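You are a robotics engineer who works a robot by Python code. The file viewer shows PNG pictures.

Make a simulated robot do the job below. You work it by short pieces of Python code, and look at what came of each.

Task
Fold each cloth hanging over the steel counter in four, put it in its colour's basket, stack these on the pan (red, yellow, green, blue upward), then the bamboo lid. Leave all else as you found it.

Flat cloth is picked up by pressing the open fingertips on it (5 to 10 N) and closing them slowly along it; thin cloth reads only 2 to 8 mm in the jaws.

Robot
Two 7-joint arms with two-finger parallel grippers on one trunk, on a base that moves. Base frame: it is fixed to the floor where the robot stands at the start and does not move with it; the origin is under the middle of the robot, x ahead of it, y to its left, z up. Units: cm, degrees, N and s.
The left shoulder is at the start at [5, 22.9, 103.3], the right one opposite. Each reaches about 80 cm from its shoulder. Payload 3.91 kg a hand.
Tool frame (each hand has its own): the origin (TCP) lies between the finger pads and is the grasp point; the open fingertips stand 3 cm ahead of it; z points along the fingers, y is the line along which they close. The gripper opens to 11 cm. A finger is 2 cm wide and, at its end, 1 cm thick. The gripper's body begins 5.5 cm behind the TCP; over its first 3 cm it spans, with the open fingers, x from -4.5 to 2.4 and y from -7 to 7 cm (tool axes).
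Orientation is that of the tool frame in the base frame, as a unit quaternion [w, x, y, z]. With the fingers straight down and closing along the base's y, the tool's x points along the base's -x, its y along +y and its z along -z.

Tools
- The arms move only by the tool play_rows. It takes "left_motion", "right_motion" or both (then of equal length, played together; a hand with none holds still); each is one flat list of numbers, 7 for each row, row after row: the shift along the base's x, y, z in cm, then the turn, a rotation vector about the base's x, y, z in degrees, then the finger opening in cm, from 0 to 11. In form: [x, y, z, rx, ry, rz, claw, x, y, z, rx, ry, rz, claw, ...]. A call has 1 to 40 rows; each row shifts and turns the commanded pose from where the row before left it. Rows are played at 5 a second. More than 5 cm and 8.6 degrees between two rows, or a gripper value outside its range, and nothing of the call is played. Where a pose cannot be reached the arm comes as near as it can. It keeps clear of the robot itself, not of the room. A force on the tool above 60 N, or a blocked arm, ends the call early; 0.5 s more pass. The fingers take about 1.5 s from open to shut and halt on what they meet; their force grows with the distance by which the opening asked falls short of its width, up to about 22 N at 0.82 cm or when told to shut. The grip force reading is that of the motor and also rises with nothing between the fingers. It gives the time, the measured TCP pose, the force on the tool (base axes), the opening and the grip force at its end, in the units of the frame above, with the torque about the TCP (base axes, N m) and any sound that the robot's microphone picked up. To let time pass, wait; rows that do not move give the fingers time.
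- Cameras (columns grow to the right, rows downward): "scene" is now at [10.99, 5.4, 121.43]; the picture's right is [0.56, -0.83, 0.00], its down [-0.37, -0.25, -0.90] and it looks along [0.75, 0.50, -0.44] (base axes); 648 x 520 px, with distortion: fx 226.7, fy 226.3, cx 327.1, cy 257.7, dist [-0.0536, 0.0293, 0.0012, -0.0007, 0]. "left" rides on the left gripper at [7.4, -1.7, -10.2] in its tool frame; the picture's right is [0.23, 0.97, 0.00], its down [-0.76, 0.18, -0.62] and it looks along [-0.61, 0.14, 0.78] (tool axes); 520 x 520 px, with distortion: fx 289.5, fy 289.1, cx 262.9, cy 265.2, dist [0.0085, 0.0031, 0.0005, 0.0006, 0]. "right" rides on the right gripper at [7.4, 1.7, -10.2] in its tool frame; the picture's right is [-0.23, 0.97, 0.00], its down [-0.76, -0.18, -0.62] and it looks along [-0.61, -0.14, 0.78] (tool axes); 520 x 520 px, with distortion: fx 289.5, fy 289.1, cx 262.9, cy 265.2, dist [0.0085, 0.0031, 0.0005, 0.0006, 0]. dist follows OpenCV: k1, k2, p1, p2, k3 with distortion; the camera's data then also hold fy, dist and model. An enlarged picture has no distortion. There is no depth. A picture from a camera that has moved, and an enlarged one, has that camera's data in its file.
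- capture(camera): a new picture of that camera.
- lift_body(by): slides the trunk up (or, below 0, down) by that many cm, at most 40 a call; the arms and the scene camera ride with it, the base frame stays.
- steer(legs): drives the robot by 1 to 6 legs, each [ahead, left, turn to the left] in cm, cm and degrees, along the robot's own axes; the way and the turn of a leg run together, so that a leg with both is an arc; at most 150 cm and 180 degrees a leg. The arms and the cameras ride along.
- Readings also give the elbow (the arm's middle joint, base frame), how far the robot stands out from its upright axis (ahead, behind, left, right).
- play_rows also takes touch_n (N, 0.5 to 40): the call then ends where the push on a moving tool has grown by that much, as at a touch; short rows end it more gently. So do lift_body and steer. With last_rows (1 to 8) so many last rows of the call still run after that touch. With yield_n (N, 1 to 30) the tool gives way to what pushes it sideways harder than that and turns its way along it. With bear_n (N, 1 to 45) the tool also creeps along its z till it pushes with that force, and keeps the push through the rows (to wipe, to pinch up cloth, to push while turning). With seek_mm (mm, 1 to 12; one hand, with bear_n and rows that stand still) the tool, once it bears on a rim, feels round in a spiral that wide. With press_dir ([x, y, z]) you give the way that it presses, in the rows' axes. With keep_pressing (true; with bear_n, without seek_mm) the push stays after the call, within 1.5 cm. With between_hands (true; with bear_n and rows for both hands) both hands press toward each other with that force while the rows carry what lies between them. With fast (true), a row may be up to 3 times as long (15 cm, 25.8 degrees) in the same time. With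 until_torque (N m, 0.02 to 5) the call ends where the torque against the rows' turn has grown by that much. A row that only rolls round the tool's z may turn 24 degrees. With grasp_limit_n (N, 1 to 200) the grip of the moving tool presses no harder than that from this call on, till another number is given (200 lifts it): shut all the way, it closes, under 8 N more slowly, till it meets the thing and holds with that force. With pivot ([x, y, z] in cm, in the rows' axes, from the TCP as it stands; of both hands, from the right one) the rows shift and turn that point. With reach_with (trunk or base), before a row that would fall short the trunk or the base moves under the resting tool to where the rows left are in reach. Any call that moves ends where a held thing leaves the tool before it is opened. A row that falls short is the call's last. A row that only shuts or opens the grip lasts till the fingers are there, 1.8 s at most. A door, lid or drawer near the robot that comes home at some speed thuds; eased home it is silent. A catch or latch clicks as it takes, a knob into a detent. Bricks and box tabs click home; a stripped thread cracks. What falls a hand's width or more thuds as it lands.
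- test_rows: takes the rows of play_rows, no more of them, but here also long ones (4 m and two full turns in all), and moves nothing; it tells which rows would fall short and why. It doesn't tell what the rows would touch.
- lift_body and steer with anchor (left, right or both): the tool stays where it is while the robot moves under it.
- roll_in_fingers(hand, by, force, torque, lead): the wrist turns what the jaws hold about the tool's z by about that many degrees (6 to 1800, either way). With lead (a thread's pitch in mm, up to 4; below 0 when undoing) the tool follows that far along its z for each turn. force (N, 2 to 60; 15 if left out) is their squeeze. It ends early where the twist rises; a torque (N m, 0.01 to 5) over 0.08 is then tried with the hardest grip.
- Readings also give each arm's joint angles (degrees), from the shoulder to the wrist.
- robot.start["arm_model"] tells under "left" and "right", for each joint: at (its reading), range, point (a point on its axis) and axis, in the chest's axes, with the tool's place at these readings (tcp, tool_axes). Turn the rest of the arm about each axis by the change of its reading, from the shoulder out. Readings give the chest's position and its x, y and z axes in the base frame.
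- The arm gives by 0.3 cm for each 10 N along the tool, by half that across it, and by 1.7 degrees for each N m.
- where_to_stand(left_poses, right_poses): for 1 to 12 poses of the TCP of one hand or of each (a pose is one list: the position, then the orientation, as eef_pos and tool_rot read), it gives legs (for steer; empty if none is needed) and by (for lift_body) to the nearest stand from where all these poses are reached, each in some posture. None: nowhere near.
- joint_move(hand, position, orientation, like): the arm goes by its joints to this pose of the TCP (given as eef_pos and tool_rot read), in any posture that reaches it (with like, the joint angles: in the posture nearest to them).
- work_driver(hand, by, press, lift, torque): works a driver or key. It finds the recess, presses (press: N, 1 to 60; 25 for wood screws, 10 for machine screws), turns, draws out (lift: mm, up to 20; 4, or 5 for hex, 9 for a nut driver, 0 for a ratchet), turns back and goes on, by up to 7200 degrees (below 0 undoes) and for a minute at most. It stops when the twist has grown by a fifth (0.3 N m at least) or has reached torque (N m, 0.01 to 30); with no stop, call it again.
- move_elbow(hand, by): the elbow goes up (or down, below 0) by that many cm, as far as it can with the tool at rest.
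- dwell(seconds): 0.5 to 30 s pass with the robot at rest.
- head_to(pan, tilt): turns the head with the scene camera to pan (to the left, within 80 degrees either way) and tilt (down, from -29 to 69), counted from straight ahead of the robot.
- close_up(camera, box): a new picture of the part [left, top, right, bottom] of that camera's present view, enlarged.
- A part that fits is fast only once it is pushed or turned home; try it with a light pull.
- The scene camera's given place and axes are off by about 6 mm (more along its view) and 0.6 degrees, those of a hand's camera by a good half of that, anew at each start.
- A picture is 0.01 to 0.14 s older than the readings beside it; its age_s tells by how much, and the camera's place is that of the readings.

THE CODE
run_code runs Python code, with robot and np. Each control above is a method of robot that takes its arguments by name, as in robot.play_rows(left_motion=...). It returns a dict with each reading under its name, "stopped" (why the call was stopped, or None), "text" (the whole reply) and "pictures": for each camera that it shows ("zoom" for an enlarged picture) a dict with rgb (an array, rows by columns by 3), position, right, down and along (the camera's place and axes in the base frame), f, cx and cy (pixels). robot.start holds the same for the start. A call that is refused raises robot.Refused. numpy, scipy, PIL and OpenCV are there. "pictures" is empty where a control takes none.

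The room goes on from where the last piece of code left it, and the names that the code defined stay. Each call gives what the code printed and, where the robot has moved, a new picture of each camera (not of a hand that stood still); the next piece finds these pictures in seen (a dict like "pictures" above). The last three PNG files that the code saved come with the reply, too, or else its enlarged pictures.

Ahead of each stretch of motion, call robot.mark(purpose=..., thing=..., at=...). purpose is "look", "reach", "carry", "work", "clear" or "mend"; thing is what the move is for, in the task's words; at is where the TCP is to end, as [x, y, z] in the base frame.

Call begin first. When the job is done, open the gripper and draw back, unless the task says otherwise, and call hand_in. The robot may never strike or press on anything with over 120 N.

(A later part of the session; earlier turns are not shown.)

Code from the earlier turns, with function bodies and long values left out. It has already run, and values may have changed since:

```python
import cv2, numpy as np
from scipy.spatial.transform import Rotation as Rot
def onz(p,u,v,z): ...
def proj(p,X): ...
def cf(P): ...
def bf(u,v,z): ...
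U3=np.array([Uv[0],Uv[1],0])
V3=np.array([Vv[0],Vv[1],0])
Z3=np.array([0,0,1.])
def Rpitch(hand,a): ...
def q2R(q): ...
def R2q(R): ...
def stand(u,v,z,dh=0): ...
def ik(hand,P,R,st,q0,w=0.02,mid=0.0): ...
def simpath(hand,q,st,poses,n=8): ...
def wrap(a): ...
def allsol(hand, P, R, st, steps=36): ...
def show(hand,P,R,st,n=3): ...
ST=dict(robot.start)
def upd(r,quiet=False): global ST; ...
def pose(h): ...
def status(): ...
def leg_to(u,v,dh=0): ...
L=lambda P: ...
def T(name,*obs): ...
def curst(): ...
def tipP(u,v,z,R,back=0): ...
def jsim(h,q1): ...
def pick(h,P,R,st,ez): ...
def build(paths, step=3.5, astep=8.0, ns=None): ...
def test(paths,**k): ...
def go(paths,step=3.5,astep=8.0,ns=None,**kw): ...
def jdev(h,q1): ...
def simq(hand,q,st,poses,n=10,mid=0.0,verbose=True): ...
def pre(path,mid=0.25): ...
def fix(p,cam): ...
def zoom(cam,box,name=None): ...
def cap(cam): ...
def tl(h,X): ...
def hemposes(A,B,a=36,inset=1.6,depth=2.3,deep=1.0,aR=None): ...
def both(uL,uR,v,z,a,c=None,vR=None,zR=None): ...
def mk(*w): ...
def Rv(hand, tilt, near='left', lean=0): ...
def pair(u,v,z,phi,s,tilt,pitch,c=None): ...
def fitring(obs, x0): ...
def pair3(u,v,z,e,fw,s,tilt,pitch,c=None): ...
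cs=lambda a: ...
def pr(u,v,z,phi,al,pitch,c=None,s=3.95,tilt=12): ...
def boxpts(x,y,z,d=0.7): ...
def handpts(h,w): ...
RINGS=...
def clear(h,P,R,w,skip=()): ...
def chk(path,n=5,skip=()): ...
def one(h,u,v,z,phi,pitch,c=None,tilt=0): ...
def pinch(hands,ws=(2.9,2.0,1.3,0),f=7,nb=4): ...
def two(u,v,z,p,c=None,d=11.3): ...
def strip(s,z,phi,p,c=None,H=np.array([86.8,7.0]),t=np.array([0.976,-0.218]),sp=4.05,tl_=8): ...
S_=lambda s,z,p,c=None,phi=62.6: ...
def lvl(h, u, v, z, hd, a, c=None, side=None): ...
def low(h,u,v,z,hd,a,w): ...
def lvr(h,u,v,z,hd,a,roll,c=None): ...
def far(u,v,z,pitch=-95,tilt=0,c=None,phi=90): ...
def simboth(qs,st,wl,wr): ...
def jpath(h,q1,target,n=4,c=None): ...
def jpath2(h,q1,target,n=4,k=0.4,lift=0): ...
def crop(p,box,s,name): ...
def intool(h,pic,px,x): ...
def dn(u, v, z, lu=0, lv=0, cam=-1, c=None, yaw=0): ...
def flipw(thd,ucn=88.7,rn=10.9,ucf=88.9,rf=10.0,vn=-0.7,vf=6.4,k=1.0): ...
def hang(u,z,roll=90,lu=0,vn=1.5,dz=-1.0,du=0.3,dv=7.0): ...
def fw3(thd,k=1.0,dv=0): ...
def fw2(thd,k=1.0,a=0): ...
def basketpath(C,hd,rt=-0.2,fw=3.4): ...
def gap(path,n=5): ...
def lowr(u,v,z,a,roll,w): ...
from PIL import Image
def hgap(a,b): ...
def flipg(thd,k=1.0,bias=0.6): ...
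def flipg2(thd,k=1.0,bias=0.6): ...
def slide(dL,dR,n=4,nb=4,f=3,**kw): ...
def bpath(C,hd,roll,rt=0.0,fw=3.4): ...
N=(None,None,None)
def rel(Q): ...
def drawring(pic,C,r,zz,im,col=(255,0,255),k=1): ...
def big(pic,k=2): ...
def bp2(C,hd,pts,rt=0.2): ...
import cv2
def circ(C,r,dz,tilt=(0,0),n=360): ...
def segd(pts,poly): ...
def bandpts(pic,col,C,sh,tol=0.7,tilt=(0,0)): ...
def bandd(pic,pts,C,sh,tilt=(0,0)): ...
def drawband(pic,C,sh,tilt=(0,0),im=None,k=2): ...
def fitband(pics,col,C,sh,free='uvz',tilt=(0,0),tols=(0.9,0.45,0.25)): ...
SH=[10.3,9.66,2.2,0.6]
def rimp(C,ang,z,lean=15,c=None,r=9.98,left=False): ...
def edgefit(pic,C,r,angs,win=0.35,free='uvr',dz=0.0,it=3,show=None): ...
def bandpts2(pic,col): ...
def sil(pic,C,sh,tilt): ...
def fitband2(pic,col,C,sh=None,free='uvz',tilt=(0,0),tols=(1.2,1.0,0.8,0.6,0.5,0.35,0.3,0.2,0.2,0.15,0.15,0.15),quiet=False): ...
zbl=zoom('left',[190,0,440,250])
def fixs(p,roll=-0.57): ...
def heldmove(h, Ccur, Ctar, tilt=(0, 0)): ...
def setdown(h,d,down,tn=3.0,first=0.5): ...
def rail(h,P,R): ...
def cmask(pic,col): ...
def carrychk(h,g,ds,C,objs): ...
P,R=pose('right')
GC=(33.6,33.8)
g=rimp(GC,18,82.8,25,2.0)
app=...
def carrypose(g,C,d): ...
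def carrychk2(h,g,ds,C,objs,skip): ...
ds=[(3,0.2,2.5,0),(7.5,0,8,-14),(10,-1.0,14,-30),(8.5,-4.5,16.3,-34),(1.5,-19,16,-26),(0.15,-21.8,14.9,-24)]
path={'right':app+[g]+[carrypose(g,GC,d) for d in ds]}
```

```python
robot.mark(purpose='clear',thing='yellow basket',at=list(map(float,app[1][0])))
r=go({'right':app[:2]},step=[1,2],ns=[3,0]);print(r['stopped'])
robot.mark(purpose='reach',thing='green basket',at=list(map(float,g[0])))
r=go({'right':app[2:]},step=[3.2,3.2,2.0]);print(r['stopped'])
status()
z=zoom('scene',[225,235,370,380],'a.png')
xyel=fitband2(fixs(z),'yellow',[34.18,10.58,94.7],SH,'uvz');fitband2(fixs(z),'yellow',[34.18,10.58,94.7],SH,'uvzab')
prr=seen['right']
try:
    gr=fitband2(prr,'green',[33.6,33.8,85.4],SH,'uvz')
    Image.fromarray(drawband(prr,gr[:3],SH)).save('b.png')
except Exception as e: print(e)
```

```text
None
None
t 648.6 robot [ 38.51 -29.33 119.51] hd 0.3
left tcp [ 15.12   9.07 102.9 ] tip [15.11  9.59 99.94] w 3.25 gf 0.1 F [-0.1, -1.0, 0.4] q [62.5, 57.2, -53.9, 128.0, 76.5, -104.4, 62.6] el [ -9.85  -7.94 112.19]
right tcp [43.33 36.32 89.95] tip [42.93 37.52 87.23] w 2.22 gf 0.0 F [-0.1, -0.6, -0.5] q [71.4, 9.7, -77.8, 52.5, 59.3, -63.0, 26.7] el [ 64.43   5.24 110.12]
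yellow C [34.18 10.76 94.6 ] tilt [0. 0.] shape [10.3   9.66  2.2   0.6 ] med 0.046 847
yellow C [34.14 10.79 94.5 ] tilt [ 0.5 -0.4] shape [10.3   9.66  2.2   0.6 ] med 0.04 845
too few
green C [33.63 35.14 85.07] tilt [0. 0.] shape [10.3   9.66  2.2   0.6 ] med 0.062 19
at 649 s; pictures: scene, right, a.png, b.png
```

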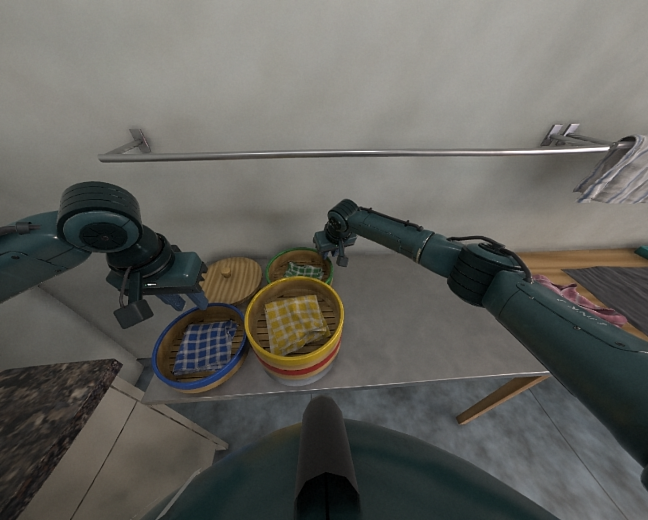

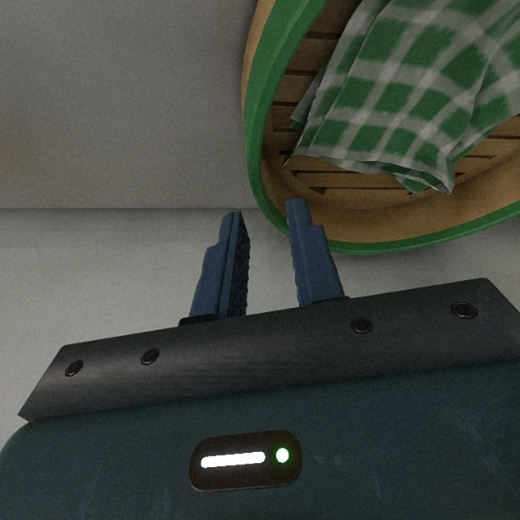

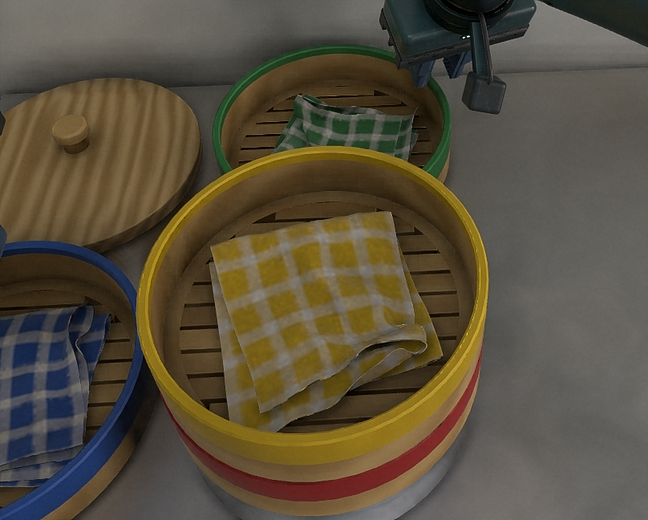

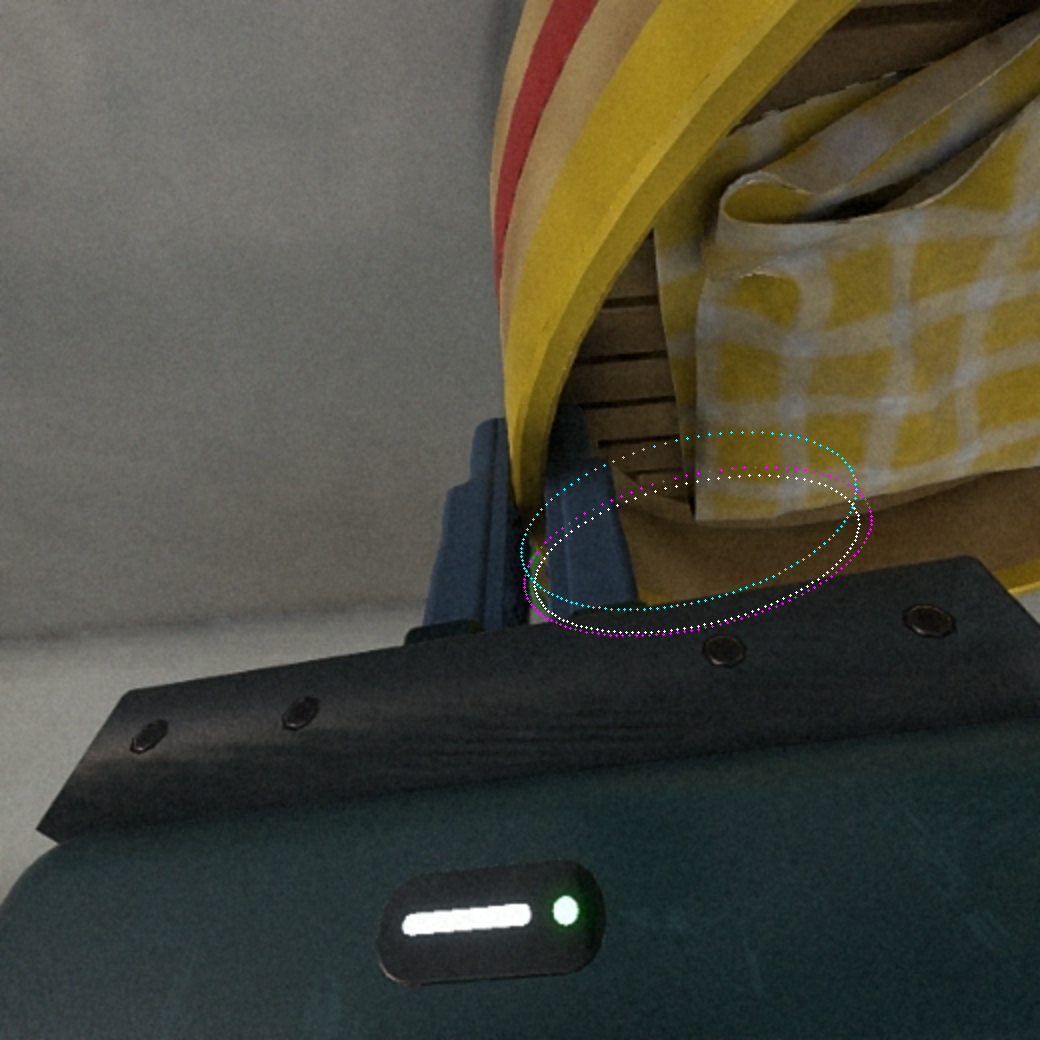

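```python
prr=cap('right')
gr=fitband2(prr,'green',[33.6,33.8,85.4],SH,'uvz')
zz_=zoom('right',[230,80,380,230])
Q=T('corner',(prr,284,165),(z,417,107))
for zc in(82,83,84):
    for x,y in((284,165),(292,125),(310,110)):
        q=cf(onz(prr,x,y,zc))[:2]-gr[:2];print(zc,(x,y),'r',np.hypot(*q).round(1),'ang',np.degrees(np.arctan2(q[1],q[0])).round(0))
im=drawband(prr,gr[:3],SH);g=rimp(gr[:2],18,82.8,25,2.0)
for sy in(1,-1):
    for sx in(1,-1):
        for dy in(0,1):
            x,y=proj(prr,g[0]+g[1]@np.array([sx,sy*(1.0+dy),3]))[0];cv2.circle(im,(int(2*x),int(2*y)),3,(255,0,0),-1)
Image.fromarray(im).save('b.png')
```

```text
green C [33.82 34.3  85.49] tilt [0. 0.] shape [10.3   9.66  2.2   0.6 ] med 0.035 373
corner [41.12 39.13 81.15] [0.28, 0.28]
82 (284, 165) r 8.6 ang 31.0
82 (292, 125) r 7.6 ang 11.0
82 (310, 110) r 6.7 ang 5.0
83 (284, 165) r 8.5 ang 24.0
83 (292, 125) r 7.8 ang 6.0
83 (310, 110) r 7.0 ang -1.0
84 (284, 165) r 8.4 ang 17.0
84 (292, 125) r 8.0 ang 0.0
84 (310, 110) r 7.4 ang -6.0
at 649 s; pictures: b.png
```

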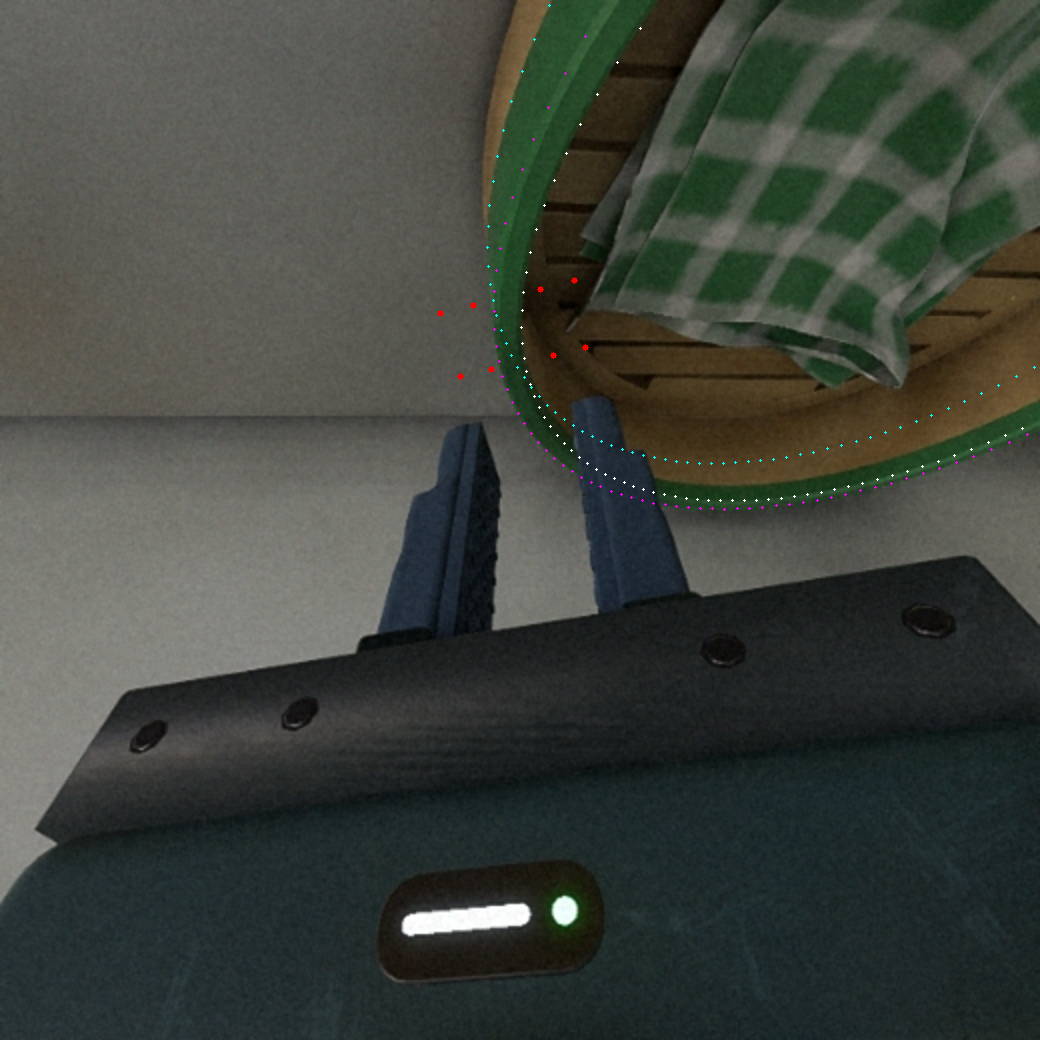

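```python
GC=(33.8,34.2)
g=rimp(GC,16,82.8,25,1.8);print(clear('right',g[0],g[1],1.8))
ds=[(3,0,2.5,0),(7.5,-0.3,8,-13),(10,-1.6,14,-28),(8.5,-5,16.4,-32),(1.3,-19.4,16,-24),(-0.1,-22.2,14.9,-22)]
carrychk2('right',g,ds,GC,[(33.7,12.05,93.9)],('green',))
robot.mark(purpose='reach',thing='green basket',at=list(map(float,g[0])))
r=go({'right':[rimp(GC,16,85.9,25,1.9),g]},step=1.6);print(r['stopped'],ST['right_contact_force'])
r=go({'right':[(None,None,0.)]});print(ST['right_gripper_width'],ST['right_finger_force'],ST['right_contact_force'])
assert 0.45<ST['right_gripper_width']<0.9
P0,R0=pose('right');tan=-np.sin(np.radians(16))*U3+np.cos(np.radians(16))*V3;g1=(P0,Rot.from_rotvec(np.radians(0.75)*tan).as_matrix()@R0)
path={'right':[(P0+1.0*Z3+0.2*U3,g1[1],0.)]+[carrypose(g1,GC,d) for d in ds]}
robot.mark(purpose='carry',thing='green basket',at=list(map(float,path['right'][-1][0]-1.5*Z3)))
r=go(path,step=[1.1,1.7,2.4,2.4,2.4,2.8,1.6],astep=5);print(r['stopped'])
status()
z=zoom('scene',[215,240,375,385],'a.png')
g2=fitband2(fixs(z),'green',[34.18,10.6,101],SH,'uvzab');g2b=fitband2(fixs(z),'green',[34.18,10.6,101],SH,'uvz')
zl=zoom('left',[0,0,260,260],'b.png')
```

```text
[(0.1, 'green'), (2.4, 'yellow')]
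basket/rail/hand clearance [(1.5, 7.7, 2.7), (1.7, 3.4, 5.2), (2.2, 2.1, 6.6), (1.3, 2.5, 9.8), (2.1, 7.0, 11.2), (1.0, 18.9, 10.5)]
None [-0.3, -0.3, -0.4]
0.68 21.8 [-0.7, -0.2, -0.4]
None
t 655.2 robot [ 38.51 -29.33 119.44] hd 0.3
left tcp [ 15.11   9.09 102.9 ] tip [15.1   9.6  99.94] w 3.25 gf 0.1 F [0.1, -0.7, 0.5] q [62.6, 57.2, -53.8, 128.0, 76.7, -104.5, 62.6] el [ -9.86  -7.94 112.1 ]
right tcp [ 43.55  10.44 100.49] tip [43.65 11.7  97.77] w 0.68 gf 22.0 F [-0.2, -0.2, -2.0] q [78.1, 25.5, -82.2, 123.5, 57.5, -102.4, 98.9] el [ 72.57   4.16 113.8 ]
green C [ 34.15  10.68 100.92] tilt [0.3 0. ] shape [10.3   9.66  2.2   0.6 ] med 0.02 658
green C [ 34.19  10.61 101.04] tilt [0. 0.] shape [10.3   9.66  2.2   0.6 ] med 0.021 659
at 655 s; pictures: scene, right, a.png, b.png
```

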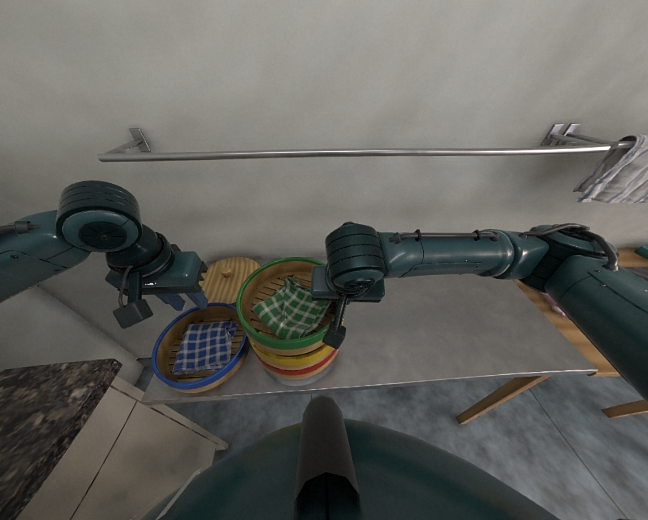

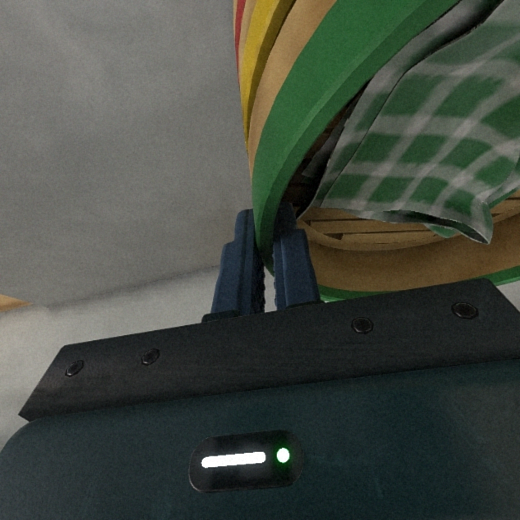

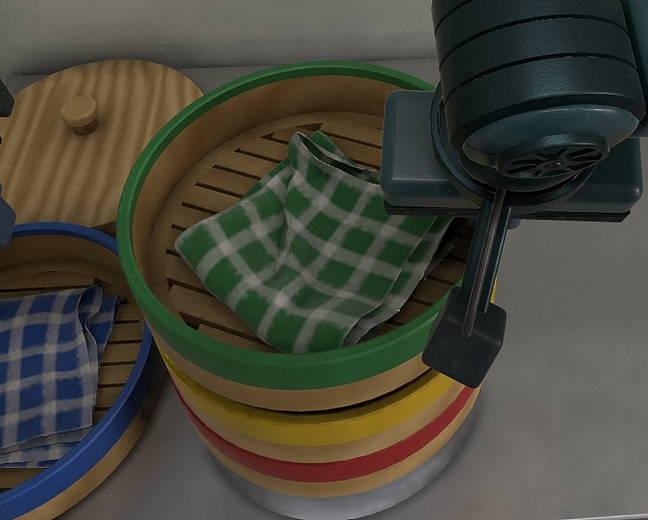

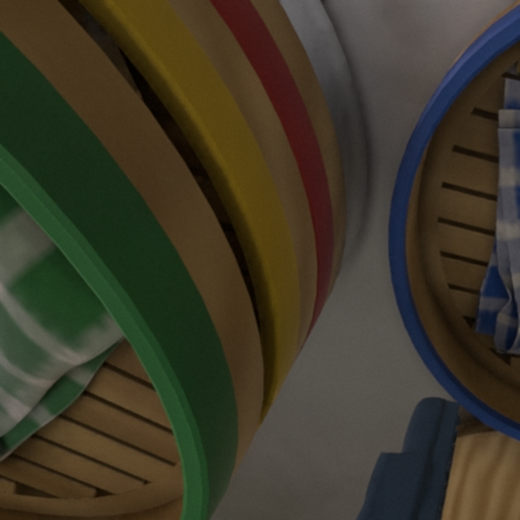

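```python
r=setdown('right',(0.0,0.05),2.6,first=0.5)
z=zoom('scene',[215,240,375,385],'a.png')
g3=fitband2(fixs(z),'green',[34.18,10.6,99.1],SH,'uvzab');g3b=fitband2(fixs(z),'green',[34.18,10.6,99.1],SH,'uvz')
zl=zoom('left',[0,0,260,260],'b.png')
```

```text
STOPPED: stopped in row 7 (right hand): the force on the tool changed by as much as was asked; the commanded pose now lies on the row's line, as far along as the tool got
stopped in row 7 (right hand): the force on the tool changed by as much as was asked; the commanded pose now lies on the row's line, as far along as the tool got sank 1.56 F [-0.6, -0.3, -0.3] M [-0.11, -0.09, 0.07]
green C [34.14 10.7  99.4 ] tilt [0.2 0. ] shape [10.3   9.66  2.2   0.6 ] med 0.02 664
green C [34.16 10.66 99.46] tilt [0. 0.] shape [10.3   9.66  2.2   0.6 ] med 0.021 664
at 657 s; pictures: scene, right, a.png, b.png
```

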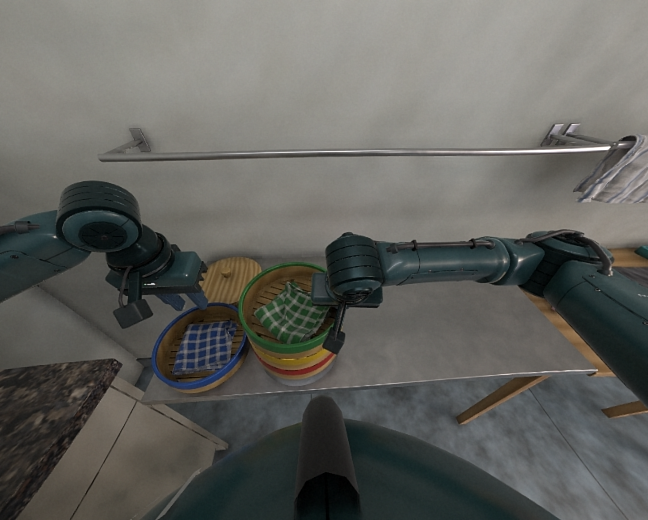

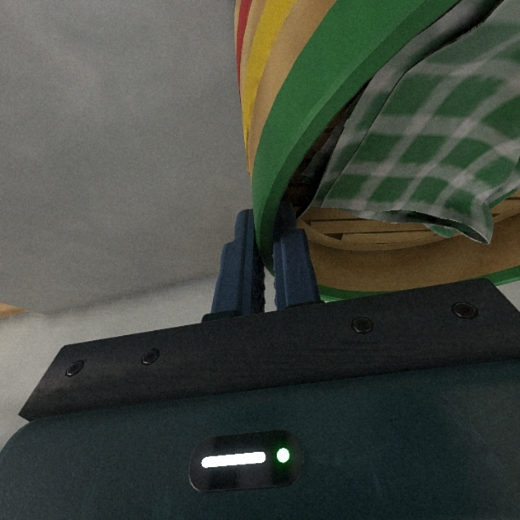

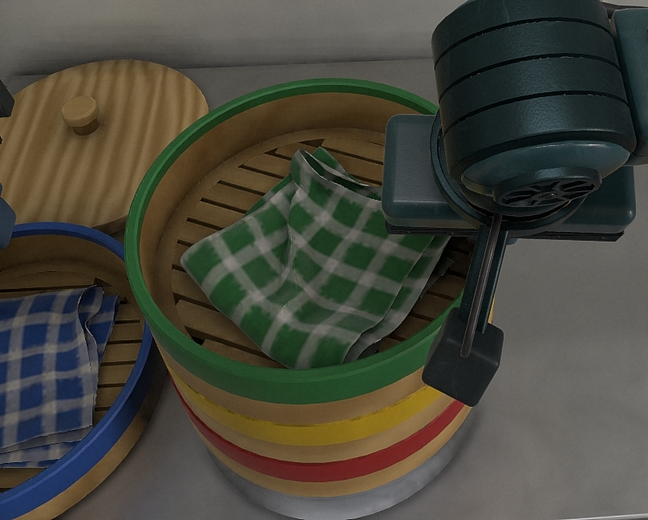

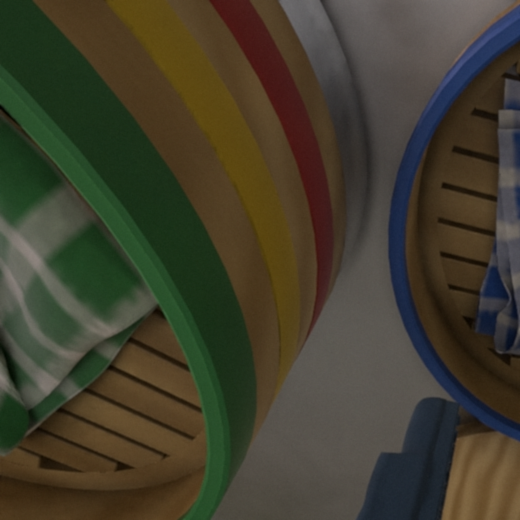

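```python
RINGS['green']=[33.3,11.2,98.4];RINGS['blue']=[10.8,11.05,85.3]
RINGS['red']=[33.3,11.2,89.3];RINGS['yellow']=[33.3,11.2,93.9]
sc=cap('scene');print('cab',[cf(onz(fixs(sc),x,y,92.2)).round(1) for x,y in((123,364),(113,358),(0,372),(60,447))])
for x,y in((418,137),(320,396),(100,345),(127,82),(375,262)):
    q=cf(onz(zbl,x,y,81.6))[:2]-[10.8,11.05];print((x,y),np.hypot(*q).round(1),np.degrees(np.arctan2(q[1],q[0])).round(0))
def cab(h,P,R,w=2):
    Q=cf(np.vstack(handpts(h,w))@R.T+P);d=np.maximum(np.c_[Q[:,0]+0.5,Q[:,1]-4.5,Q[:,2]-91.8],0);return round(float(np.linalg.norm(d,axis=1).min()),1)
BC=(10.8,11.05)
for ang in(140,150,160,170):
    for lean in(0,8,15):
        g=rimp(BC,ang,82.7,lean,2.0,left=True);o=[x for x in allsol('left',g[0],g[1],curst()) if x[1][5]<0 and x[2][2]>103];o.sort(key=lambda x:-x[0])
        print(ang,lean,cab('left',g[0],g[1]),[(round(x[0]),np.round(x[1]).astype(int).tolist(),np.round(x[2]).astype(int).tolist()) for x in o[:1]])
```

```text
cab [array([ 2.4,  2.4, 92.2]), array([-0.2,  3.7, 92.2]), array([-17. ,   3.1,  92.2]), array([ 1.3, -8.7, 92.2])]
(418, 137) 8.5 -129.0
(320, 396) 9.0 140.0
(100, 345) 8.2 45.0
(127, 82) 8.7 -40.0
(375, 262) 6.4 -165.0
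140 0 3.4 [(44, [76, 59, -97, 90, 82, -71, -8], [-10, -8, 115])]
140 8 1.5 [(49, [76, 64, -98, 93, 83, -61, -9], [-12, -10, 115])]
140 15 0.0 [(48, [56, 67, -75, 96, 79, -60, -12], [-12, -13, 112])]
150 0 2.9 [(45, [76, 62, -98, 92, 82, -70, 2], [-11, -9, 115])]
150 8 1.3 [(47, [75, 67, -99, 97, 81, -61, 2], [-12, -11, 116])]
150 15 0.0 [(44, [34, 66, -49, 100, 69, -67, -3], [-12, -16, 109])]
160 0 2.9 [(45, [76, 65, -98, 96, 81, -70, 12], [-12, -10, 115])]
160 8 1.3 [(43, [53, 69, -72, 101, 73, -68, 12], [-13, -14, 112])]
160 15 0.0 [(39, [17, 62, -27, 105, 61, -75, 5], [-12, -18, 105])]
170 0 2.9 [(45, [75, 68, -99, 99, 80, -69, 23], [-13, -12, 116])]
170 8 1.3 [(39, [49, 72, -69, 105, 70, -68, 24], [-13, -15, 112])]
170 15 0.0 [(35, [10, 63, -22, 109, 57, -75, 17], [-12, -20, 105])]
at 657 s; pictures: none, as the robot has not moved
```

```python
zc=zoom('left',[400,0,520,180],'a.png');zs=zoom('scene',[70,320,190,420],'b.png')
g=rimp(BC,168,82.7,0,2.0,left=True)
ds=[(0,0,4,0),(0.3,0,13,3),(1,0,20.2,6),(6,0,21,10),(19,0.1,20.6,14),(22.5,0.15,19.5,14)]
carrychk2('left',g,ds,BC,[(33.3,11.2,98.5)],('blue',))
path={'left':[rimp((13.5,11),172,94,3,2.4,left=True),rimp(BC,168,87.3,0,2.2,left=True),g]+[carrypose(g,BC,d) for d in ds]}
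test(path);pre(path);print([cab('left',p[0],p[1]) for p in path['left']])
```

```text
basket/rail/hand clearance [(1.8, 13.7, 11.6), (1.5, 11.2, 14.4), (1.0, 11.1, 15.7), (1.8, 12.2, 16.4), (2.1, 13.0, 13.4), (1.0, 13.1, 12.3)]
25 rows: every row is in reach
  left [ 58.  70. -59. 111.  79. -92.  29.] 0.0 elbow [-13.15 -13.64 113.82] min z 112.4
  left [ 54.  68. -64. 102.  76. -85.  19.] 0.0 elbow [-12.75 -13.41 112.4 ] min z 112.4
  left [ 51.  66. -67.  99.  73. -79.  19.] 0.0 elbow [-12.25 -13.08 111.06] min z 111.1
  left [ 55.  68. -66. 102.  76. -84.  19.] 0.0 elbow [-12.74 -13.32 112.51] min z 111.2
  left [ 65.  71. -63. 106.  83. -95.  24.] 0.0 elbow [-13.36 -13.55 115.21] min z 112.8
  left [  75.   70.  -62.  107.   89. -105.   29.] 0.0 elbow [-13.26 -12.72 117.23] min z 115.4
  left [  80.   66.  -66.  112.   92. -105.   43.] 0.0 elbow [-12.25 -10.44 117.77] min z 117.3
  left [  86.   48.  -74.  115.   93. -103.   69.] 0.0 elbow [ -6.35  -2.31 118.46] min z 117.8
  left [ 89.  42. -80. 114.  93. -99.  74.] 0.0 elbow [ -4.18  -0.35 119.54] min z 118.6
[7.8, 7.5, 2.9, 6.9, 8.3, 13.0, 14.3, 22.3, 24.8]
at 657 s; pictures: scene, a.png, b.png
```

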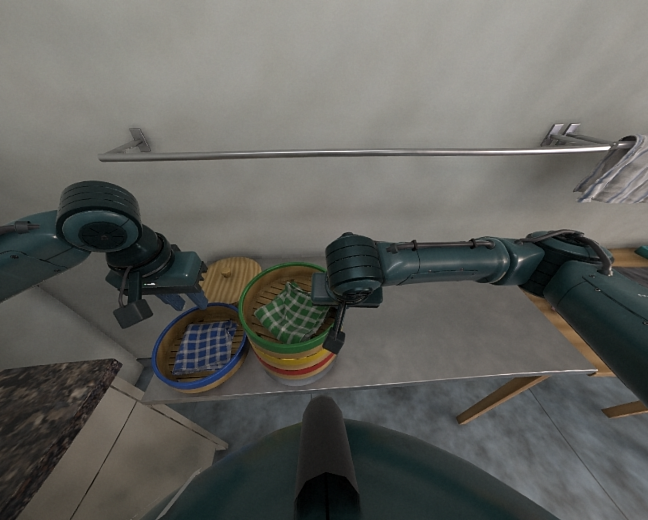

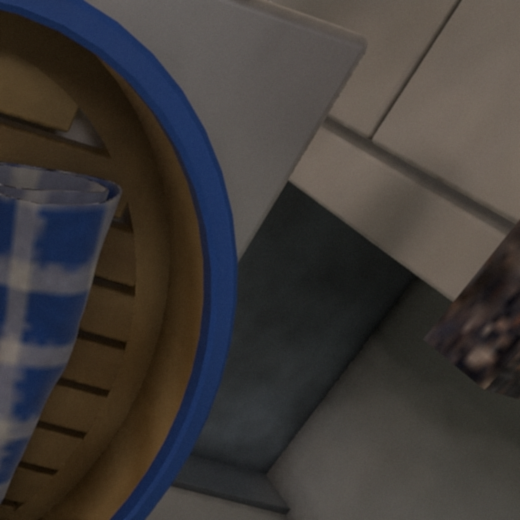

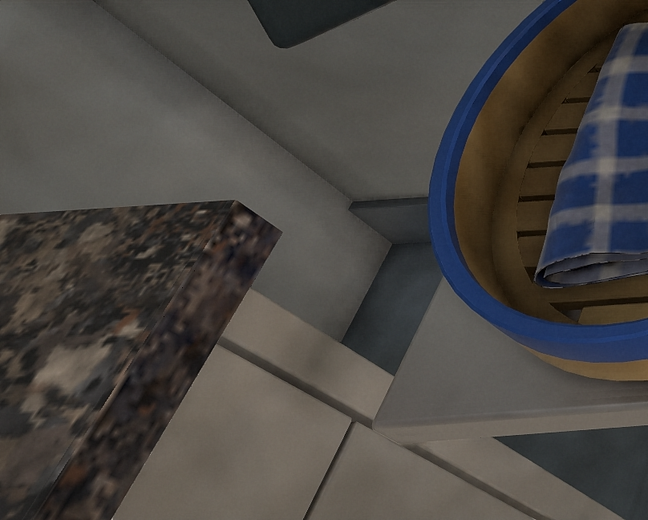

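```python
P,R=pose('right')
pr1=[(P,R,2.2),(P+4.6*Z3+0.1*U3,R,2.2)]
path={'right':[rimp((43,10),-6,104,22,2.6),rimp((52,10),-4,103,20,3.0)],'left':[rimp((13.0,11),172,93.5,3,2.4,left=True),rimp(BC,168,87.3,0,2.2,left=True)]}
test({'right':pr1+path['right'],'left':[N,N]+path['left']});chk(path)
robot.mark(purpose='clear',thing='green basket',at=list(map(float,pr1[1][0])))
r=go({'right':pr1},step=[1,2],ns=[3,0]);print(r['stopped'])
robot.mark(purpose='reach',thing='blue basket',at=list(map(float,g[0])))
r=go(path,step=[3.2,2.4]);print(r['stopped'])
status()
z=zoom('scene',[215,240,375,385],'a.png')
xgr=fitband2(fixs(z),'green',[34.18,10.6,99.4],SH,'uvz');fitband2(fixs(z),'green',[34.18,10.6,99.4],SH,'uvzab')
pl=cap('left')
br=fitband2(pl,'blue',[10.8,11.05,85.2],SH,'uvz')
Image.fromarray(drawband(pl,br[:3],SH)).save('b.png')
```

```text
10 rows: every row is in reach
right [((0.4, 'green'), (6.1, 'green')), ((10.1, 'green'), (13.3, 'green'))]
left [((7.4, 'green'), (9.1, 'green')), ((2.1, 'blue'), (10.5, 'blue'))]
None
None
t 662.1 robot [ 38.51 -29.33 119.4 ] hd 0.3
left tcp [ 1.11 13.12 90.22] tip [ 1.1  13.13 87.22] w 2.12 gf 0.0 F [-0.3, -0.8, 0.6] q [50.0, 67.4, -58.9, 102.3, 74.3, -86.7, 19.0] el [-12.54 -13.58 111.49]
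right tcp [ 61.91   8.8  105.83] tip [ 61.97   9.83 103.01] w 3.06 gf 0.0 F [-0.2, -0.3, -0.6] q [83.9, 65.7, -73.2, 135.4, 77.0, -93.7, 72.2] el [ 88.61  -9.5  118.39]
green C [34.14 10.71 99.34] tilt [0. 0.] shape [10.3   9.66  2.2   0.6 ] med 0.023 878
green C [34.13 10.7  99.34] tilt [ 0.  -0.3] shape [10.3   9.66  2.2   0.6 ] med 0.02 879
blue C [10.9  11.18 85.03] tilt [0. 0.] shape [10.3   9.66  2.2   0.6 ] med 0.069 324
at 662 s; pictures: scene, right, left, a.png, b.png
```

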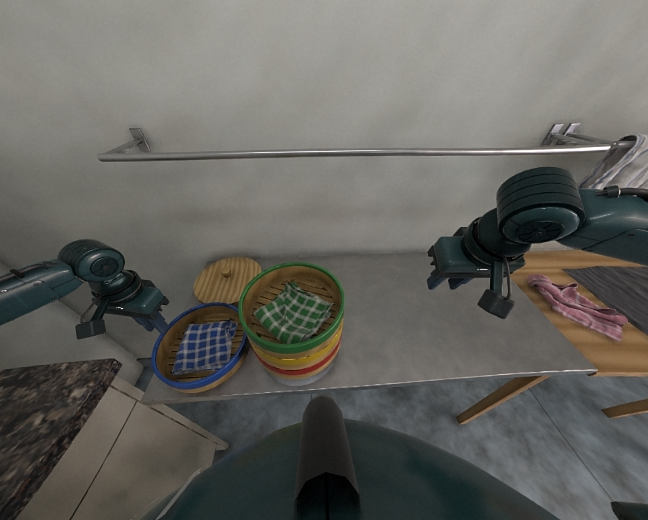

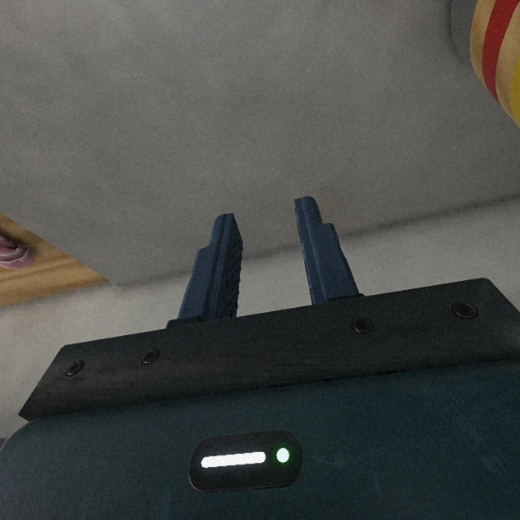

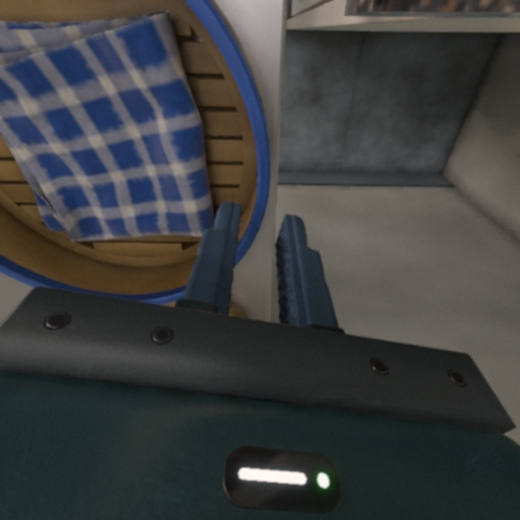

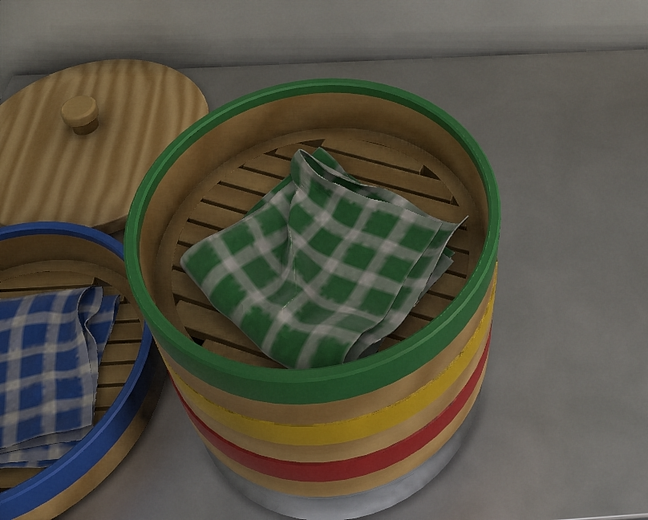

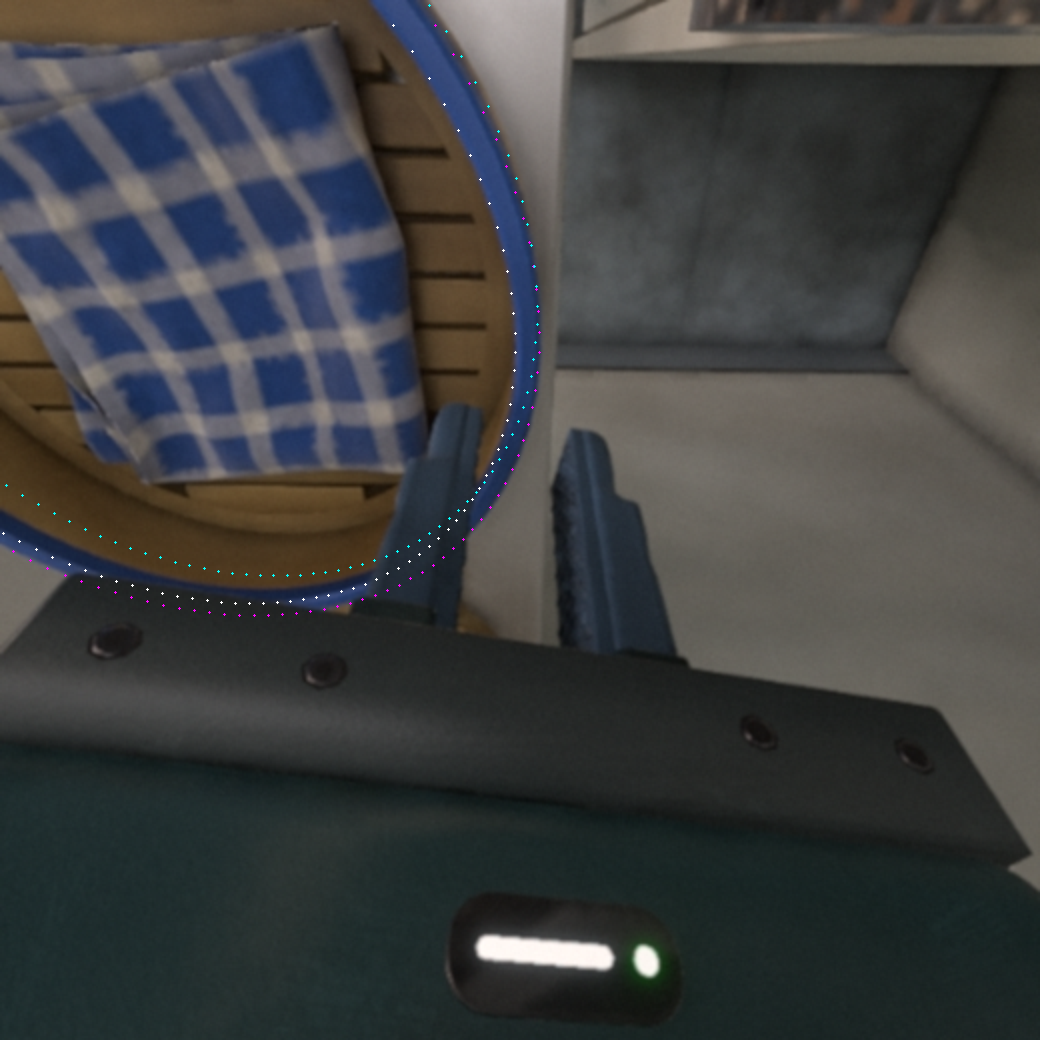

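```python
BC=(10.9,11.15)
g=rimp(BC,168,82.4,0,2.0,left=True)
ds=[(-0.3,0.2,4,0),(-0.5,0.3,13,3),(0.2,0.3,20.0,6),(5,0.3,21.2,9),(19,0.25,20.8,12),(22.7,0.25,19.6,12)]
carrychk2('left',g,ds,BC,[(33.5,11.3,98.55)],('blue',))
robot.mark(purpose='reach',thing='blue basket',at=list(map(float,g[0])))
r=go({'left':[rimp(BC,168,85.6,0,2.0,left=True),g]},step=1.7);print(r['stopped'],ST['left_contact_force'])
r=go({'left':[(None,None,0.)]});print(ST['left_gripper_width'],ST['left_finger_force'],ST['left_contact_force'])
assert 0.45<ST['left_gripper_width']<0.9
P0,R0=pose('left');tan=-np.sin(np.radians(168))*U3+np.cos(np.radians(168))*V3;g1=(P0,Rot.from_rotvec(np.radians(0.75)*tan).as_matrix()@R0)
path={'left':[(P0+1.0*Z3,g1[1],0.)]+[carrypose(g1,BC,d) for d in ds]}
robot.mark(purpose='carry',thing='blue basket',at=list(map(float,path['left'][-1][0]-1.6*Z3)))
r=go(path,step=[1.1,1.7,2.5,2.4,2.6,2.8,1.6],astep=5);print(r['stopped'])
status()
z=zoom('scene',[205,222,380,385],'a.png')
b2=fitband2(fixs(z),'blue',[34.14,10.7,105.5],SH,'uvzab');b2b=fitband2(fixs(z),'blue',[34.14,10.7,105.5],SH,'uvz')
Image.fromarray(drawband(fixs(z),b2[:3],SH,b2[3:5])).save('a.png')
```

```text
basket/rail/hand clearance [(1.9, 13.6, 11.3), (2.2, 10.8, 14.7), (1.9, 10.7, 16.2), (1.8, 11.7, 16.8), (2.2, 12.4, 13.3), (1.0, 12.6, 12.1)]
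None [0.1, -0.7, 0.9]
0.58 22.1 [-0.1, -0.6, 0.6]
None
t 668.4 robot [ 38.51 -29.33 119.52] hd 0.3
left tcp [ 23.53  11.37 104.94] tip [ 23.58  11.35 101.94] w 0.56 gf 21.3 F [-0.6, -1.2, -1.4] q [84.5, 41.6, -75.0, 113.0, 91.4, -101.2, 70.6] el [ -3.84  -0.11 117.7 ]
right tcp [ 61.91   8.8  105.81] tip [ 61.97   9.83 102.99] w 3.06 gf 0.0 F [-0.1, -0.5, -0.3] q [83.7, 65.7, -73.4, 135.5, 76.7, -93.5, 72.2] el [ 88.61  -9.6  118.5 ]
blue C [ 34.18  10.42 105.53] tilt [ 0.3 -1. ] shape [10.3   9.66  2.2   0.6 ] med 0.041 711
blue C [ 34.22  10.41 105.57] tilt [0. 0.] shape [10.3   9.66  2.2   0.6 ] med 0.051 712
at 668 s; pictures: scene, left, a.png
```

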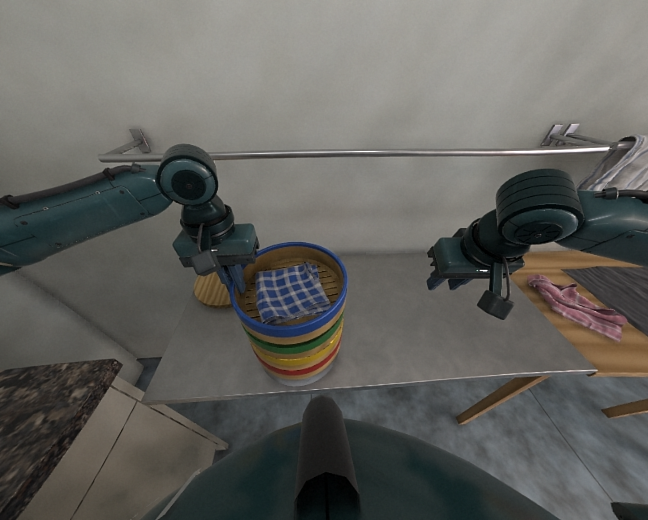

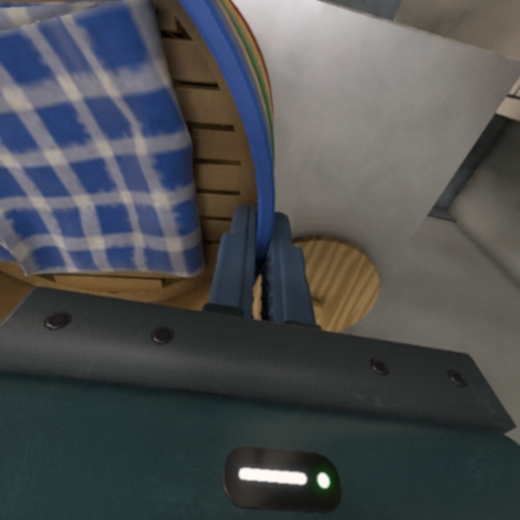

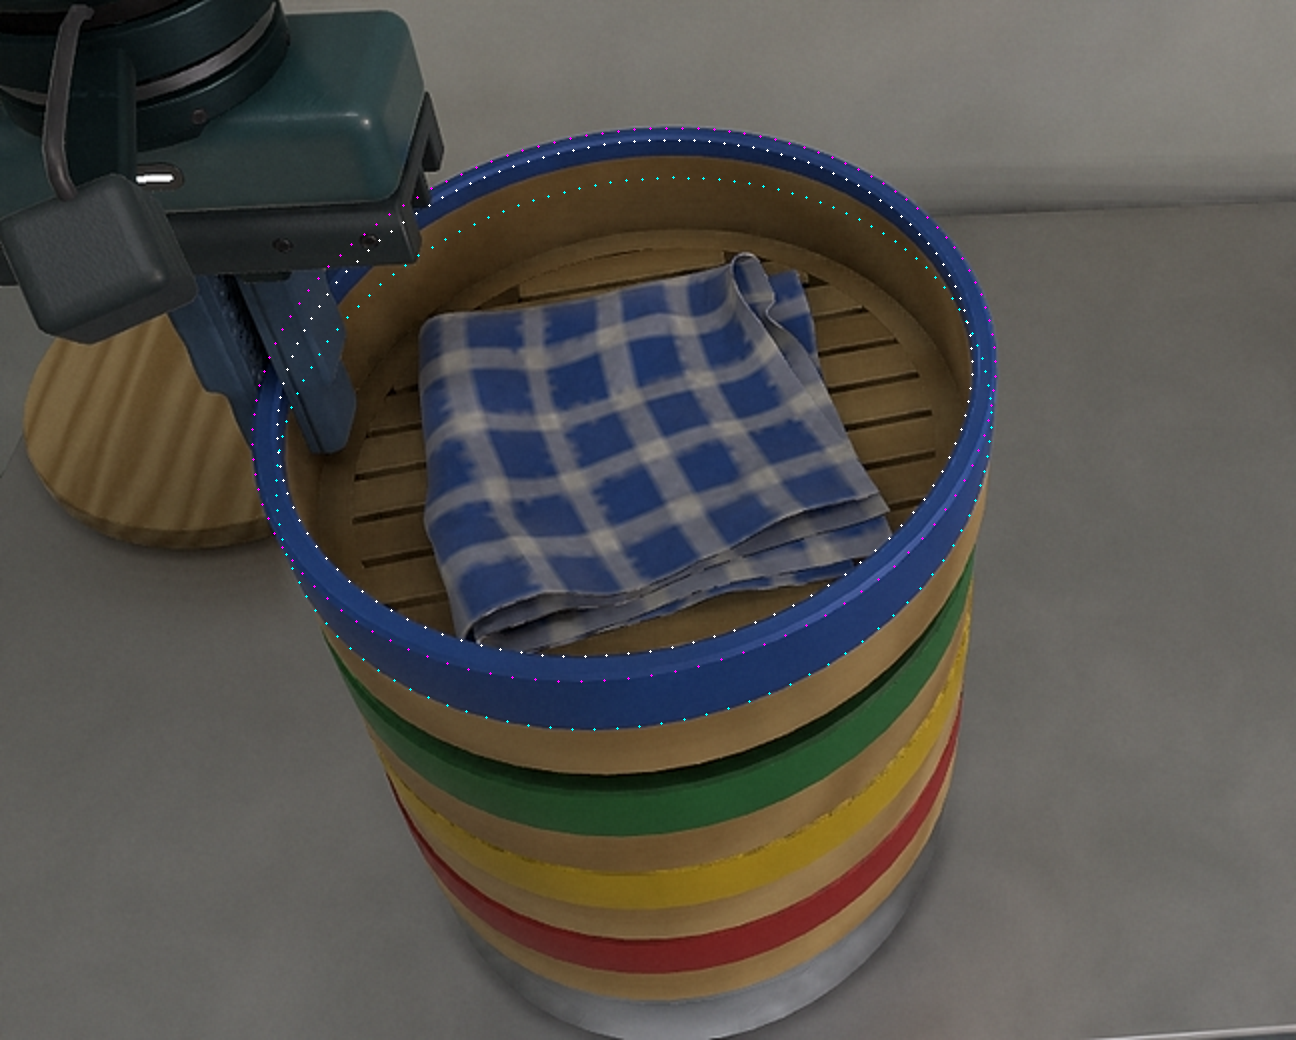

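```python
w=heldmove('left',[34.2,10.42,105.55],[34.14,10.69,105.15],(0.1,-0.5))
m=build({'left':[w]},step=3);m['left_motion']+=[0,0,-0.33,0,0,0,0.]*6
P,R=pose('left');r=upd(robot.play_rows(**m,touch_n=3.0));print(r['stopped'],'sank',P[2]-pose('left')[0][2],ST['left_contact_force'])
z=zoom('scene',[205,222,380,385],'a.png')
b3=fitband2(fixs(z),'blue',[34.14,10.7,104],SH,'uvzab');b3b=fitband2(fixs(z),'blue',[34.14,10.7,104],SH,'uvz')
zl=zoom('left',[230,210,410,390],'b.png')
```

```text
STOPPED: stopped in row 7 (left hand): the force on the tool changed by as much as was asked; the commanded pose now lies on the row's line, as far along as the tool got
stopped in row 7 (left hand): the force on the tool changed by as much as was asked; the commanded pose now lies on the row's line, as far along as the tool got sank 1.509999999999991 [-0.4, -1.0, -1.3]
blue C [ 34.17  10.74 103.92] tilt [ 0.3 -0.4] shape [10.3   9.66  2.2   0.6 ] med 0.044 693
blue C [ 34.2   10.69 104.  ] tilt [0. 0.] shape [10.3   9.66  2.2   0.6 ] med 0.046 693
at 670 s; pictures: scene, left, a.png, b.png
```

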